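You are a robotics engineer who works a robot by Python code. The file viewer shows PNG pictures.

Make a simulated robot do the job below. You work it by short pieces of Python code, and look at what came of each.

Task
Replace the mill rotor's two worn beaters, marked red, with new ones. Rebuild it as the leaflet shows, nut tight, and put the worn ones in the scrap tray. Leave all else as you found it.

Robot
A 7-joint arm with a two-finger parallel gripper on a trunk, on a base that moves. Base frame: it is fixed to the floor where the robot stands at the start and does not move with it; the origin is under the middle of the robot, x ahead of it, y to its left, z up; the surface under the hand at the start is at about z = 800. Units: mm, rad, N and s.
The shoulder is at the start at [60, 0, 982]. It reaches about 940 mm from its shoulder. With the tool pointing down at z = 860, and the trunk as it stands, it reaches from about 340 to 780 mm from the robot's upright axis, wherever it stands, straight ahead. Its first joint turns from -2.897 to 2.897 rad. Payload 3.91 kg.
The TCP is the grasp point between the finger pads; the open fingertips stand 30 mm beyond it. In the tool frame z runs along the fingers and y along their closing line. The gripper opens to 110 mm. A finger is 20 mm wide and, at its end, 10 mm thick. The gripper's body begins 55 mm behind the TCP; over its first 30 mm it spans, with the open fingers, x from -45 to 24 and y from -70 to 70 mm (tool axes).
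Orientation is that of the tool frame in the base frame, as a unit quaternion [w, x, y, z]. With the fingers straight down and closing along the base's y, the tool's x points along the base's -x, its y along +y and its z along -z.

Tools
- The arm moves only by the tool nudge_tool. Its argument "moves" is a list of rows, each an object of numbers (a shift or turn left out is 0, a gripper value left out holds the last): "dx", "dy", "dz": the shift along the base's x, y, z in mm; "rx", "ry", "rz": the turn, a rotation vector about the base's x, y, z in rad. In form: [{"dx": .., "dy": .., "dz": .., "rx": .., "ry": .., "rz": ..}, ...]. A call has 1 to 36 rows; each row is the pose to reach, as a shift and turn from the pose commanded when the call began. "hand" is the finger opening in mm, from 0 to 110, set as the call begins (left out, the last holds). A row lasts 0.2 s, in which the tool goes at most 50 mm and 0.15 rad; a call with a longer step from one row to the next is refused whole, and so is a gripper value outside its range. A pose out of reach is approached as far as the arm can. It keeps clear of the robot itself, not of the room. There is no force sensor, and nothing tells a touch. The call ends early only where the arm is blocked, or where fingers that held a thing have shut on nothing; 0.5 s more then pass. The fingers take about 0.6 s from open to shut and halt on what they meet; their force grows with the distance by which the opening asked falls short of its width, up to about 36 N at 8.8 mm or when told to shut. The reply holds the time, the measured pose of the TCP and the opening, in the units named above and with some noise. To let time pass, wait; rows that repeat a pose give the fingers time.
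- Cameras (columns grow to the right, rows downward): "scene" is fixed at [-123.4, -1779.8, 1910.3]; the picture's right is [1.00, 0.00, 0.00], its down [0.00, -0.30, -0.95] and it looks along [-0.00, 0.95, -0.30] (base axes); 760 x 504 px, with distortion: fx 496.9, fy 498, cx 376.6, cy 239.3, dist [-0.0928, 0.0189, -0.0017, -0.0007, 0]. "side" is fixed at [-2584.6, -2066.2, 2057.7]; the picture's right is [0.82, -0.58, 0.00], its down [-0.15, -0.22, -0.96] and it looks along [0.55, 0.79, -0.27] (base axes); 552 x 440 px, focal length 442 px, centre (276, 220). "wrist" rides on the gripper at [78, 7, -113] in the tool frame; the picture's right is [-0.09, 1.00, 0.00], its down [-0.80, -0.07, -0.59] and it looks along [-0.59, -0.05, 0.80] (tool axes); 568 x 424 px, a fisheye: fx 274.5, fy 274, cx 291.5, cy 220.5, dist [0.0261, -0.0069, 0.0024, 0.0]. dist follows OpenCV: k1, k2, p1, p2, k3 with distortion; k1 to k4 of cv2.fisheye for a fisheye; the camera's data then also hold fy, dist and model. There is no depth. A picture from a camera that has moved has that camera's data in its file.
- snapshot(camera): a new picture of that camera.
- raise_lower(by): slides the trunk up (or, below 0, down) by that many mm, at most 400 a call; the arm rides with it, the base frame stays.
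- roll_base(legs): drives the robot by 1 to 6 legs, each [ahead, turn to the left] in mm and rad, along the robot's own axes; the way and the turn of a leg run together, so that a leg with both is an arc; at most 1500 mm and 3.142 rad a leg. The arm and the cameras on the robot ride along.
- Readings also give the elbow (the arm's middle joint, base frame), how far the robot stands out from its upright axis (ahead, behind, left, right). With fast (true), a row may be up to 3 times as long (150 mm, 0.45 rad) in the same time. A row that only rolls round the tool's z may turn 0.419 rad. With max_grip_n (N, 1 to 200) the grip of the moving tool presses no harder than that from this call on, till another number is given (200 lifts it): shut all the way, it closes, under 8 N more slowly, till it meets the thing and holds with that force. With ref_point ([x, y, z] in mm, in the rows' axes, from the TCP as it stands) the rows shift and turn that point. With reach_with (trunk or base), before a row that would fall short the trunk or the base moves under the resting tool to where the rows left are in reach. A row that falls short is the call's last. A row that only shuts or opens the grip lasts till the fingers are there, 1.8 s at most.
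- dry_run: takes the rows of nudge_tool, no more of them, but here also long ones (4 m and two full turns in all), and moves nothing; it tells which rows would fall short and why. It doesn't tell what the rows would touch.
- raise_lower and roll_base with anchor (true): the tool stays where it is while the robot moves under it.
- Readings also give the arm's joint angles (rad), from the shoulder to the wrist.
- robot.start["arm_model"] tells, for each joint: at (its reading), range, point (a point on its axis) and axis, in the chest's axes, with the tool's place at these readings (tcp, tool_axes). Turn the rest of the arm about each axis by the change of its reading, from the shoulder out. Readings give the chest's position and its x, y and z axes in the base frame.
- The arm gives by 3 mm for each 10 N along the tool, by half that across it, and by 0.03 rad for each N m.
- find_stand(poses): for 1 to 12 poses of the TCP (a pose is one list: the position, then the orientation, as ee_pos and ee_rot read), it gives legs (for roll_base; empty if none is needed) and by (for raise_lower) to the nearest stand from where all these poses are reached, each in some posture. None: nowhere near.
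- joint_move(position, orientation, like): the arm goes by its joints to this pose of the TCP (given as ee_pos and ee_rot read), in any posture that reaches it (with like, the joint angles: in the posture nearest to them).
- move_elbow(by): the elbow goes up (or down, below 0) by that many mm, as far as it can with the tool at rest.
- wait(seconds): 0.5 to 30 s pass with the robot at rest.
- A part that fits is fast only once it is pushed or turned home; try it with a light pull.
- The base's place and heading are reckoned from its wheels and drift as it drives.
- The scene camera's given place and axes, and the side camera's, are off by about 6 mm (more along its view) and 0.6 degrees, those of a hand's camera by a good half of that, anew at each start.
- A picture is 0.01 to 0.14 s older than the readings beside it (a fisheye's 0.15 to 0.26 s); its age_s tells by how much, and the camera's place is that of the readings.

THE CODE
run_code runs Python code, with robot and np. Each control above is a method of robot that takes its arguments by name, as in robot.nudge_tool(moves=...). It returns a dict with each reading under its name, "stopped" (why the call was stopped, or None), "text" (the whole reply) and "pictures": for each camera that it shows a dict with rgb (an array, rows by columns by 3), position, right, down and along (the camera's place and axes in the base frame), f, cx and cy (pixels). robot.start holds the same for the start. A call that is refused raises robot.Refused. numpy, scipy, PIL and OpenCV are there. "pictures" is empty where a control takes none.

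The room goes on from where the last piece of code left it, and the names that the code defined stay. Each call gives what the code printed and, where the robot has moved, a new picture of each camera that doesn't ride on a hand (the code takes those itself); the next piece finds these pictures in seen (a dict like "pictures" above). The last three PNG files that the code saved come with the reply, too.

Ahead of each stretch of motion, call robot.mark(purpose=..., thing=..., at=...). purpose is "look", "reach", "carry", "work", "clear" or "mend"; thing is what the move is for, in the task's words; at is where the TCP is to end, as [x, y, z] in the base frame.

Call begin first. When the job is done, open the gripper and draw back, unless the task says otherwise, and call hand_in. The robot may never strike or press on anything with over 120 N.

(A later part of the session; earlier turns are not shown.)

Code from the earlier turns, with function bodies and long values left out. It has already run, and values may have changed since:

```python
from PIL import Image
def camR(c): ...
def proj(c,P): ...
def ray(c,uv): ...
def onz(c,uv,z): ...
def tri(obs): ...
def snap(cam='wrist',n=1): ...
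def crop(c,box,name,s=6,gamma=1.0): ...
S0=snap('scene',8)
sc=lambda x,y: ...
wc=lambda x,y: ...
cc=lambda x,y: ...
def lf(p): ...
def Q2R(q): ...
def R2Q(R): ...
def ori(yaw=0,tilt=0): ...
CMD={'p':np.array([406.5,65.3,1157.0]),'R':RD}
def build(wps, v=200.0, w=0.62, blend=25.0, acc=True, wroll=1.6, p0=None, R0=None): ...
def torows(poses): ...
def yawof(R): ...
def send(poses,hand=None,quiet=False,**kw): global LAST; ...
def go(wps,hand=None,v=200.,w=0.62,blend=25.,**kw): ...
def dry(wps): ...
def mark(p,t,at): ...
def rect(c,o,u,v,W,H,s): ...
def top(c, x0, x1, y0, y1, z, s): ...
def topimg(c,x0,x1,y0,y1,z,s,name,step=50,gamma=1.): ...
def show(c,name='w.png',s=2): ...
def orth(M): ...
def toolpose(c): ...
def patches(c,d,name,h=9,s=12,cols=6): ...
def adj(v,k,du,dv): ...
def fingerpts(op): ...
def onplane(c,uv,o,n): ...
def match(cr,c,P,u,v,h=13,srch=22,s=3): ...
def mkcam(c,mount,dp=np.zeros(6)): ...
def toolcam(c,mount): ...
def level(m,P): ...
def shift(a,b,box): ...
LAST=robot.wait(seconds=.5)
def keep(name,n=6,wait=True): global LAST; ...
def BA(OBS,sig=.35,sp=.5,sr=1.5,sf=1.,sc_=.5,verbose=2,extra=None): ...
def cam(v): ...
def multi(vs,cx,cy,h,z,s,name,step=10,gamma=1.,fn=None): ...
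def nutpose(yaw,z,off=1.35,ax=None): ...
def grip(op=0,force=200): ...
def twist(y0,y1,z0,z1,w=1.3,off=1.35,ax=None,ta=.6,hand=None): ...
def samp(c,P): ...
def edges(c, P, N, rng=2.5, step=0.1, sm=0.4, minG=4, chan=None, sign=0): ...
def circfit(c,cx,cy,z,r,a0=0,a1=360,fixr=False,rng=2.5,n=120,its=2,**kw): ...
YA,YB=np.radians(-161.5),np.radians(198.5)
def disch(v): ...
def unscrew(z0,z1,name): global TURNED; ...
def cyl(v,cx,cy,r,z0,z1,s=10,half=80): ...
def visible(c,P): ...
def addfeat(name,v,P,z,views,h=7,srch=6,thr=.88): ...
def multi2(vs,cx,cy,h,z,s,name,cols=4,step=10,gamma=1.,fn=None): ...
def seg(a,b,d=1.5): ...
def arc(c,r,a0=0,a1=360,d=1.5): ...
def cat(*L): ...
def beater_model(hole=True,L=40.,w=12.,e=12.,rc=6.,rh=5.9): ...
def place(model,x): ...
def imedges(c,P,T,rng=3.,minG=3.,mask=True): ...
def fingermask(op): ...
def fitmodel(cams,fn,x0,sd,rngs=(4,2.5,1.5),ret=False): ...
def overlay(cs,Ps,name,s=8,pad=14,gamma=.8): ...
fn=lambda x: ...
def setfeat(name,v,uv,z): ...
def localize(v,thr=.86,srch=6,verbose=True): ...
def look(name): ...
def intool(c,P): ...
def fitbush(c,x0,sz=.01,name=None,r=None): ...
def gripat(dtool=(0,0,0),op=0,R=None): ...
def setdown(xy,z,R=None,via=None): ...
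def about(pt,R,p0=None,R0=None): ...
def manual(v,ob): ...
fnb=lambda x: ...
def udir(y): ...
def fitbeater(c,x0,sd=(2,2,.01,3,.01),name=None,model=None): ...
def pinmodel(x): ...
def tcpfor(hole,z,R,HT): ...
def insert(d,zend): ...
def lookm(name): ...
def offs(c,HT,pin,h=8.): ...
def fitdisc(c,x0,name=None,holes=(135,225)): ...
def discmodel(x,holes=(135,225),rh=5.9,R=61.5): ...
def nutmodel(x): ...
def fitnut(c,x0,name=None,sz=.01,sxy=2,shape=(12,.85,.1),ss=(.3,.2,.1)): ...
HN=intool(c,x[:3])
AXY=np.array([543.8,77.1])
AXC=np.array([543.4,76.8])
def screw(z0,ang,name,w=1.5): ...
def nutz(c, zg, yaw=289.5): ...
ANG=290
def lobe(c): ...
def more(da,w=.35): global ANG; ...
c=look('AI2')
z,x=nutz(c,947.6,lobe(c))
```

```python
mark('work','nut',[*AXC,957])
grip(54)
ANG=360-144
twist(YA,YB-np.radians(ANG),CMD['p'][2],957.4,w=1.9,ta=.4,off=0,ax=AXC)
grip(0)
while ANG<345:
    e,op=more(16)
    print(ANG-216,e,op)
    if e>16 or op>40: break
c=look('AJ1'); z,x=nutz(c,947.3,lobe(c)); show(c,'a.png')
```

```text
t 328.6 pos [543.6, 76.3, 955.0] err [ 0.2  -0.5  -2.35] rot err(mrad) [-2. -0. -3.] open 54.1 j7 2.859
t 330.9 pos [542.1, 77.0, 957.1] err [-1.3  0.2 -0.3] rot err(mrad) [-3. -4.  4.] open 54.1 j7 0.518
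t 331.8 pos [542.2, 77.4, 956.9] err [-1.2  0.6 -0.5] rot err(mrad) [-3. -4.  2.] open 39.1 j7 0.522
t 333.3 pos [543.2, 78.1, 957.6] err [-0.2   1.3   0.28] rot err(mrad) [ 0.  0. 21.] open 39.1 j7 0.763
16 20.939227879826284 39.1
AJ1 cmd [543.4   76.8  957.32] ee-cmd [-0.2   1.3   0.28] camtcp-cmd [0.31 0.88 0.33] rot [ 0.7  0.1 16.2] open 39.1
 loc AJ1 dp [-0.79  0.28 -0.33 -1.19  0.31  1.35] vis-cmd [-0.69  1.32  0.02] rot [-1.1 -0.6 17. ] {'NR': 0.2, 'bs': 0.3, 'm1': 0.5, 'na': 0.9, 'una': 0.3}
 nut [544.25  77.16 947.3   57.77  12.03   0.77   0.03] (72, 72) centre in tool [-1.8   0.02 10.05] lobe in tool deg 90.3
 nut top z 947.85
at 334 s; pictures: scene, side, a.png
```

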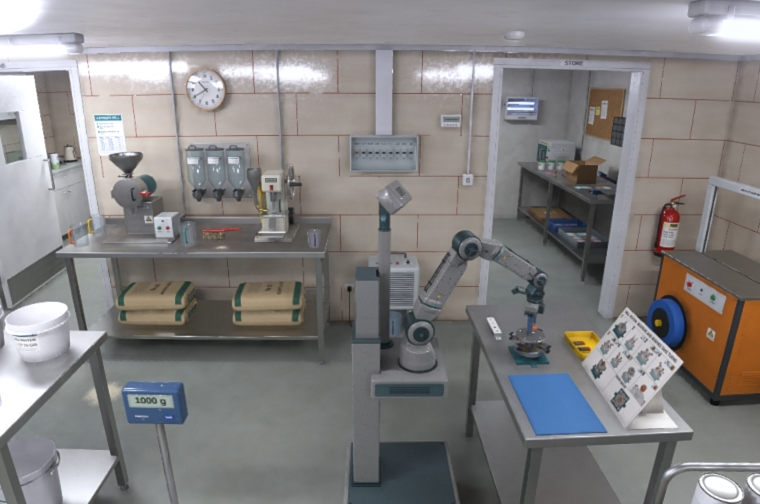

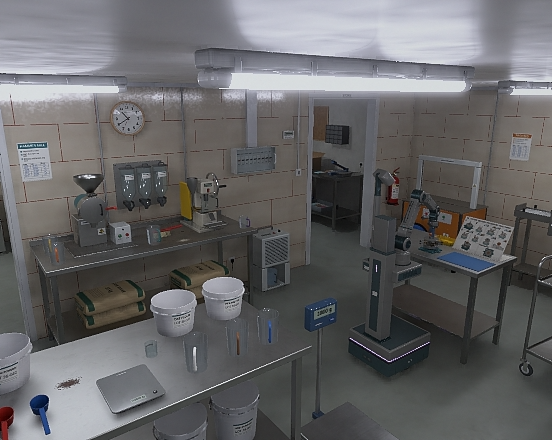

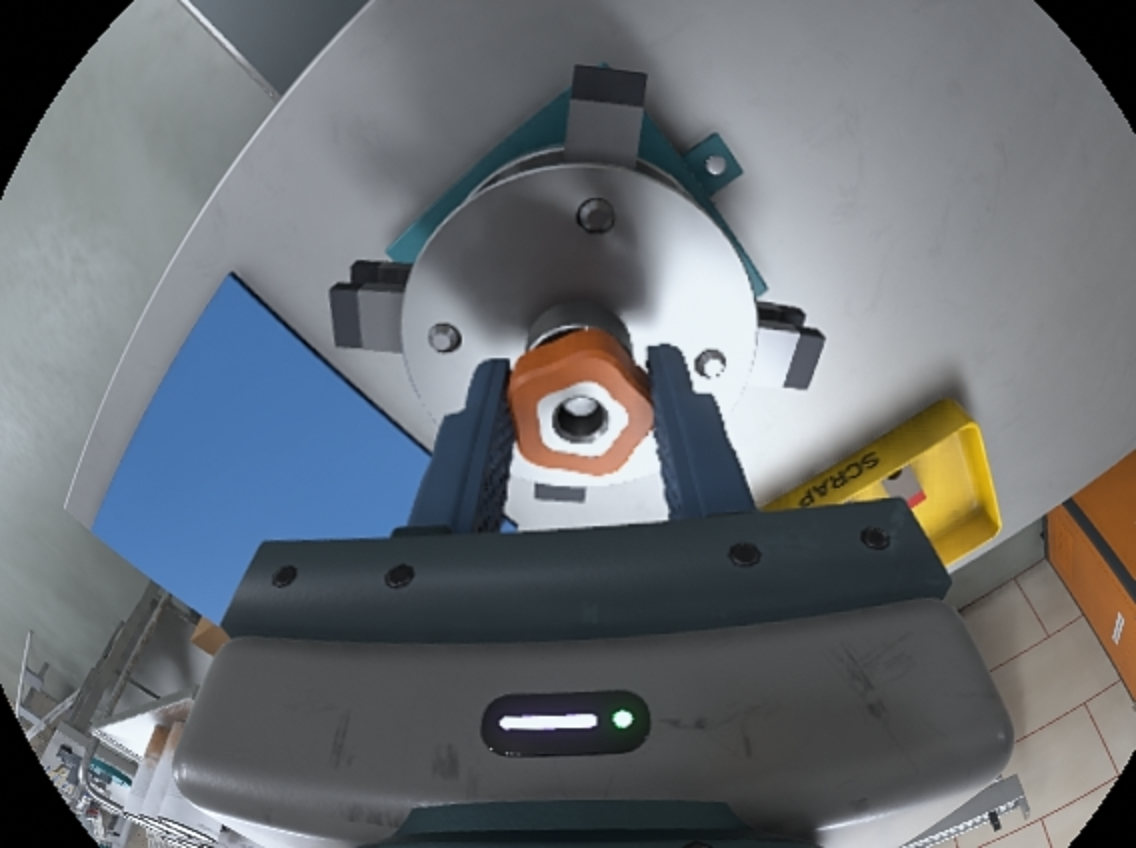

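```python
for i in range(3):
    e,op=more(8,w=.25)
    c=look('AK%d'%i); x=fitnut(c,[*AXY,947.5,lobe(c)+1])
    slip=x[3]-lobe(c); print('>>',ANG-216,'twist',round(e,1),'open',op,'nut angle',x[3].round(1),'slip',slip.round(1))
    if e>42 or op>40 or slip>3: break
show(c,'a.png')
```

```text
t 335.0 pos [543.5, 78.0, 957.6] err [0.1  1.2  0.32] rot err(mrad) [ 0.  0. 33.] open 39.1 j7 0.88
AK0 cmd [543.4   76.8  957.28] ee-cmd [0.1  1.1  0.32] camtcp-cmd [-0.11  0.38 -0.75] rot [-0.3 -0.4 25. ] open 39.1
 loc AK0 dp [-0.12  0.83 -0.13 -0.46  0.07  1.3 ] vis-cmd [-0.14  1.61 -0.37] rot [ 0.4 -0.5 25.7] {'bs': 0.7, 'm1': 1.2, 'na': 0.3}
 nut [544.11  77.81 947.5   50.69  11.96   0.78   0.05] (72, 72) centre in tool [-1.03  0.08  9.42] lobe in tool deg 90.71
>> 24 twist 32.7 open 39.1 nut angle 50.7 slip 0.0
t 337.1 pos [543.6, 78.2, 956.7] err [ 0.2   1.4  -0.54] rot err(mrad) [ 0.  0. 17.] open 39.9 j7 1.021
AK1 cmd [543.4   76.8  957.24] ee-cmd [ 0.2   1.4  -0.54] camtcp-cmd [ 1.24 -0.17  0.11] rot [ 0.7  2.1 14.2] open 39.9
 loc AK1 dp [-0.34  0.46 -0.37 -0.44  0.07  0.94] vis-cmd [ 0.44  1.06 -0.55] rot [-0.1  1.1 15.3] {'FL': 0.3, 'bs': 0.4, 'm1': 0.8, 'na': 0.7}
 nut [543.96  77.82 947.5   48.19  11.86   0.78   0.02] (72, 72) centre in tool [-0.12  0.08  9.19] lobe in tool deg 96.81
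>> 32 twist 17.1 open 39.9 nut angle 48.2 slip 6.1
at 338 s; pictures: scene, side, a.png
```

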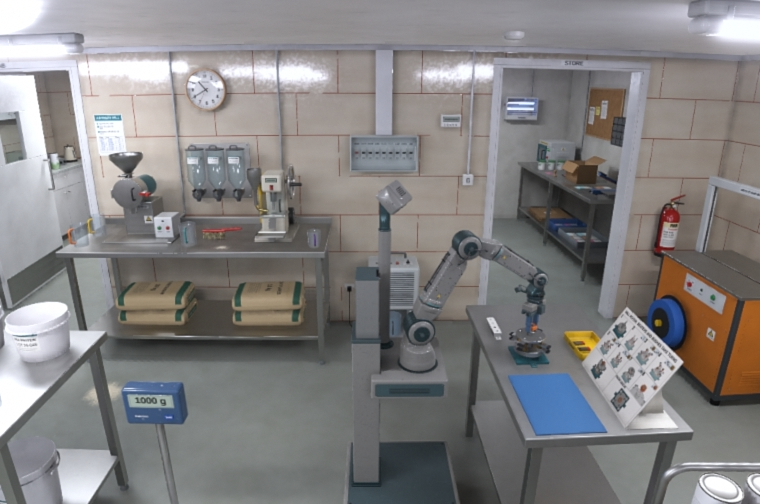

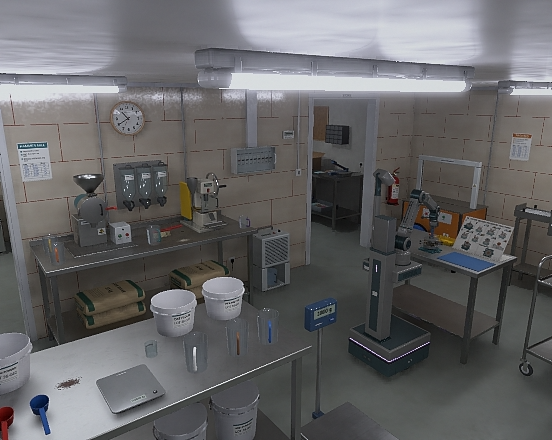

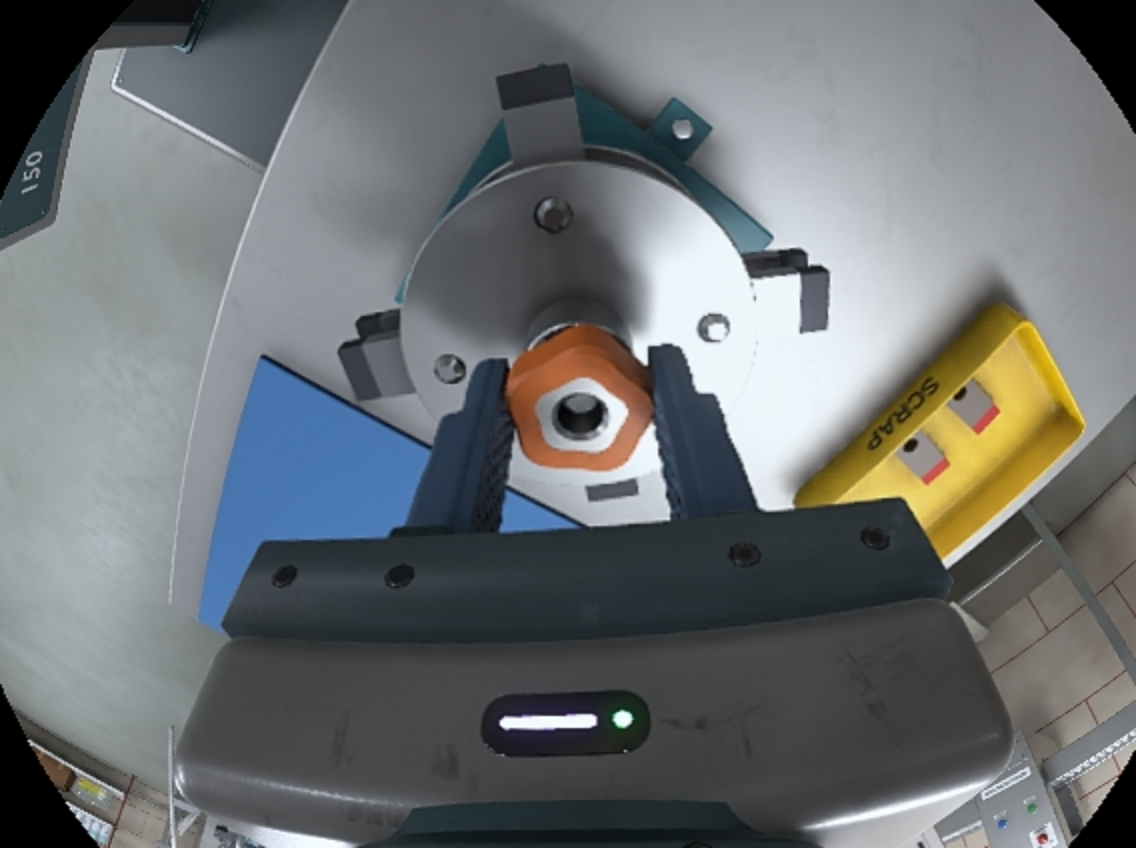

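```python
mark('work','nut',CMD['p']+[0,0,3])
z0=LAST['ee_pos'][2]
go([(CMD['p']+[0,0,3],None)],v=15)
print('rise under pull',LAST['ee_pos'][2]-z0)
END=np.array([440,20,1100.])
mark('clear','nut',END)
grip(70)
p=CMD['p']
go([(p+[0,0,42],None,110),(END,ori(0))],v=170,blend=15,hand=110)
c=look('END'); show(c,'a.png'); x=fitnut(c,[*AXY,947.4,48])
uv=proj(c,[544,77,890]).astype(int); crop(c,(uv[0]-80,uv[1]-75,uv[0]+80,uv[1]+70),'b.png',6,gamma=.7)
S2=snap('scene',8)
Image.fromarray(np.hstack([S0['rgb'][318:368,500:560],S2['rgb'][318:368,500:560]])).resize((1560,650),Image.BICUBIC).save('c.png')
```

```text
t 338.2 pos [543.6, 78.2, 956.8] err [ 0.2   1.4  -3.44] rot err(mrad) [ 0.  0. 13.] open 39.9 j7 1.026
rise under pull 0.09999999999990905
t 339.6 pos [542.8, 76.1, 960.1] err [-0.6  -0.7  -0.14] rot err(mrad) [0. 0. 4.] open 69.9 j7 1.031
t 342.3 pos [440.3, 18.9, 1100.1] err [ 0.3 -1.1  0.1] rot err(mrad) [0. 0. 4.] open 110.0 j7 0.047
END cmd [ 440.   20. 1100.] ee-cmd [ 0.4 -1.4 -0.1] camtcp-cmd [ 0.14 -1.68 -0.14] rot [-0.1 -2.   1.8] open 110.0
 loc END dp [-0.47  0.85  0.28 -0.9   0.62  2.13] vis-cmd [-0.25 -0.68  0.12] rot [-1.  -0.4  4. ] {'FR': 0.1, 'NR': 0.1, 'm1': 0.4, 'm2': 0.4, 'm3': 0.4, 'r1': 0.1, 'r2': 0.2, 'r3': 0.2, 'r4': 0.2, 'rs': 0.2, 'na': 0.8, 'nb': 0.6, 'una': 0.6}
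 nut [544.25  77.42 947.4   48.17  11.83   0.67   0.06] (72, 72) centre in tool [-104.67   57.82  152.7 ] lobe in tool deg 47.94
at 343 s; pictures: scene, side, a.png, b.png, c.png
```

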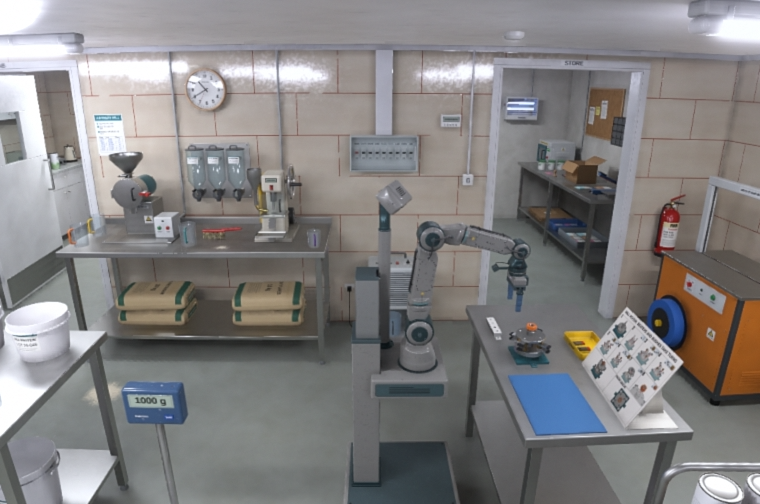

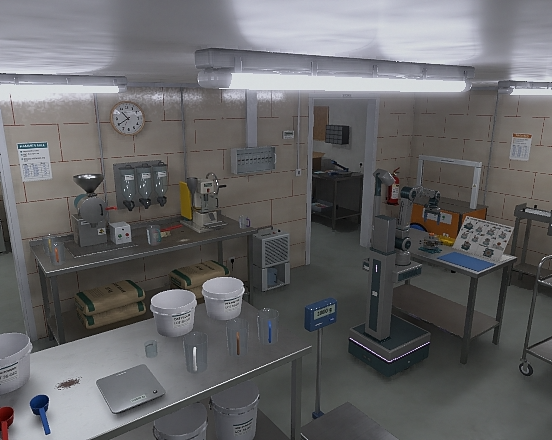

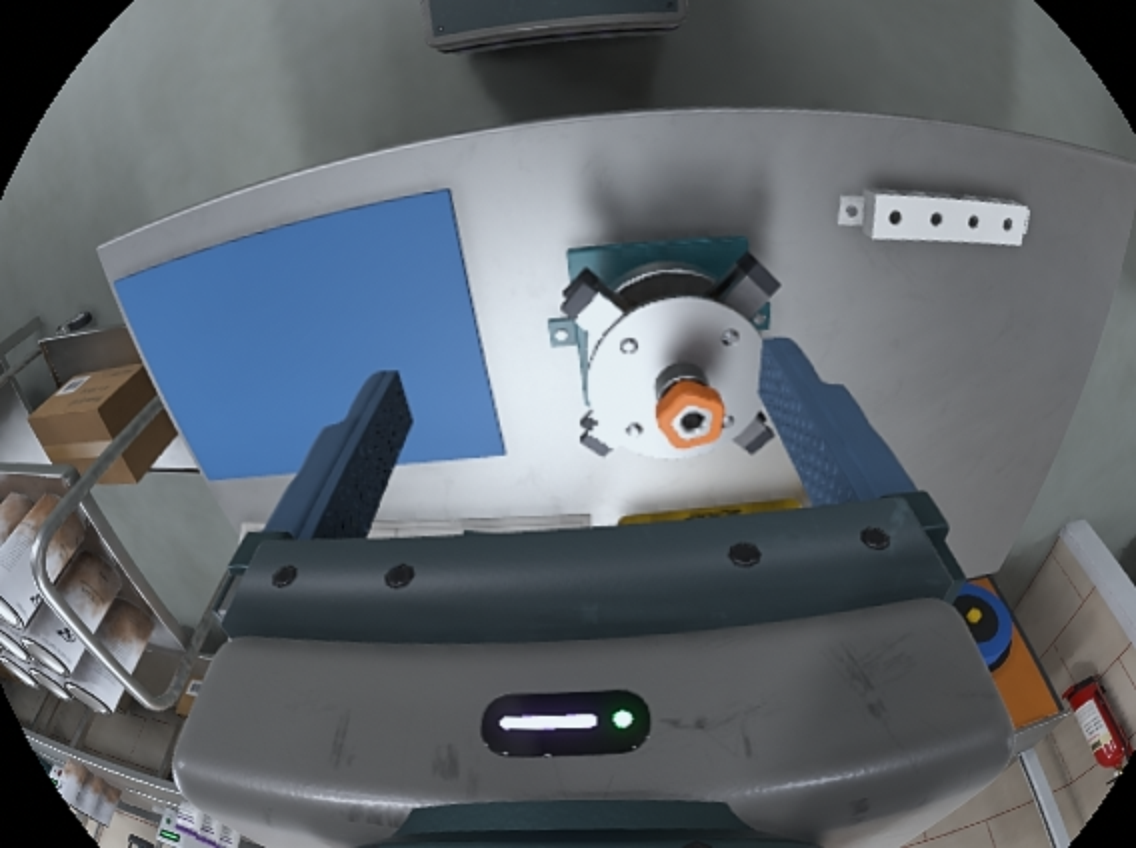

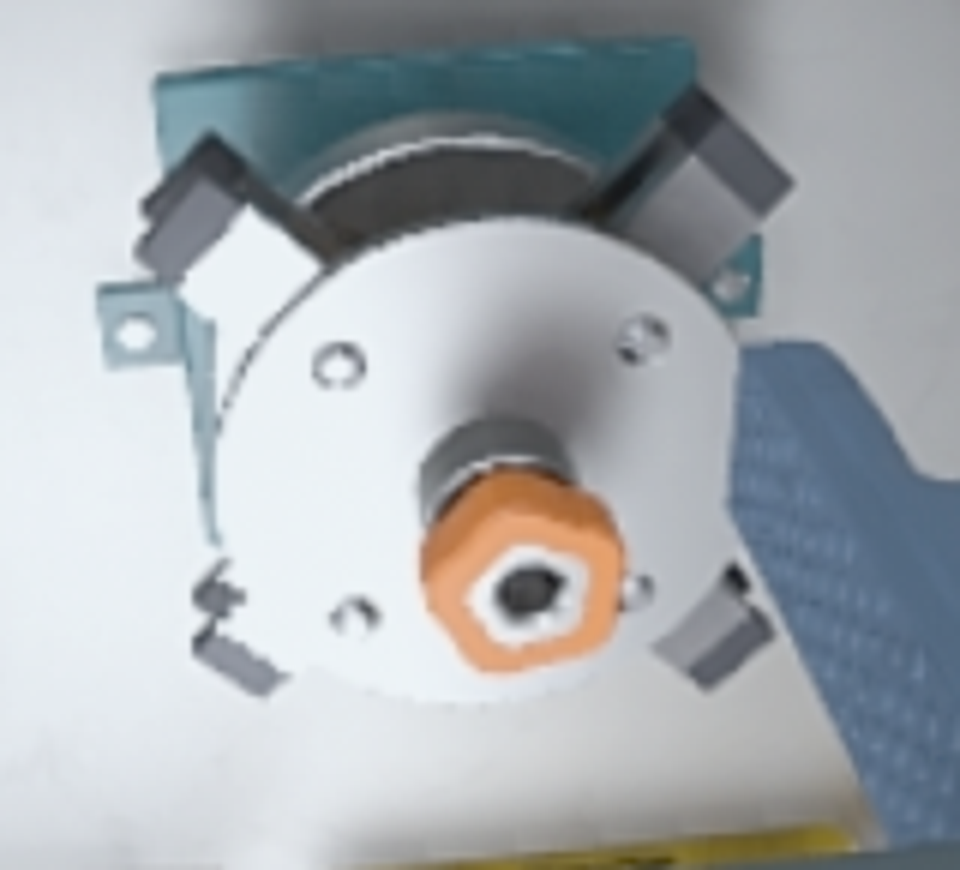

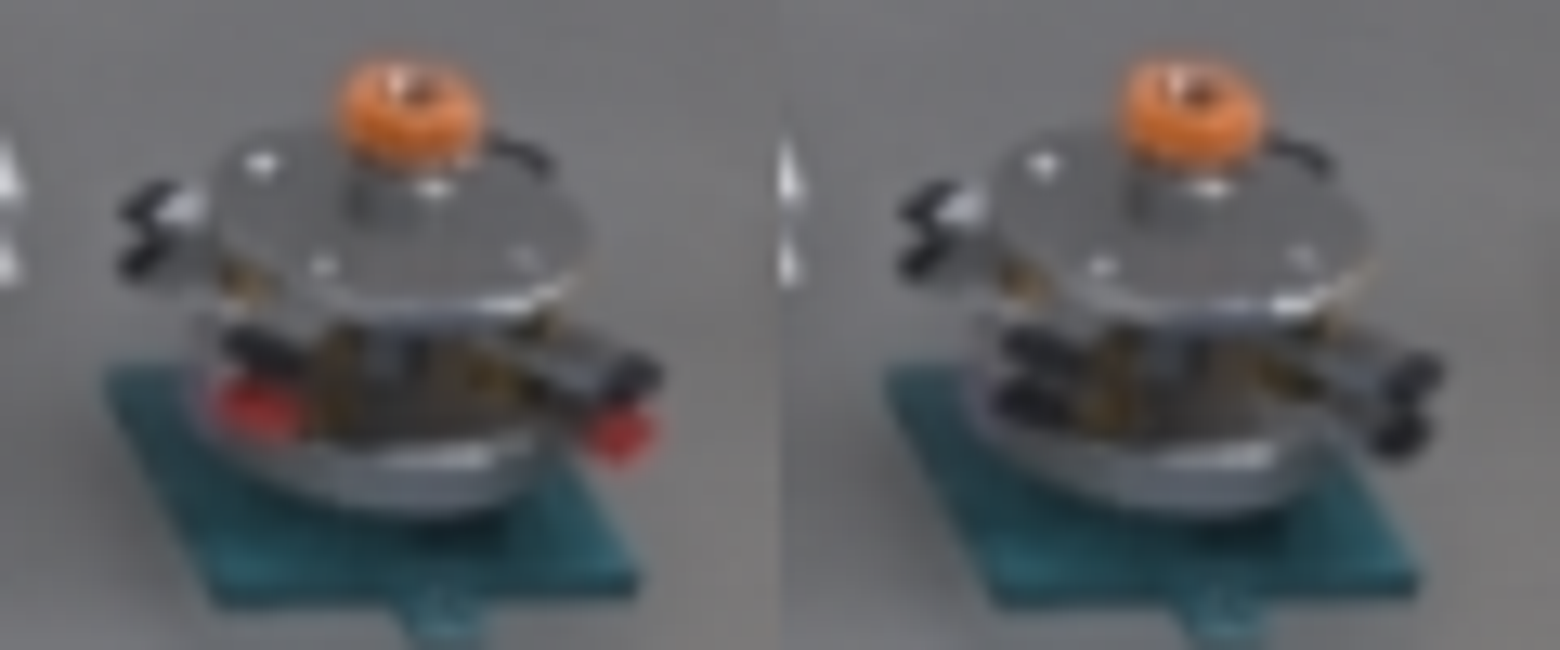

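Request:
hand_in()

```text
Handed in.
```

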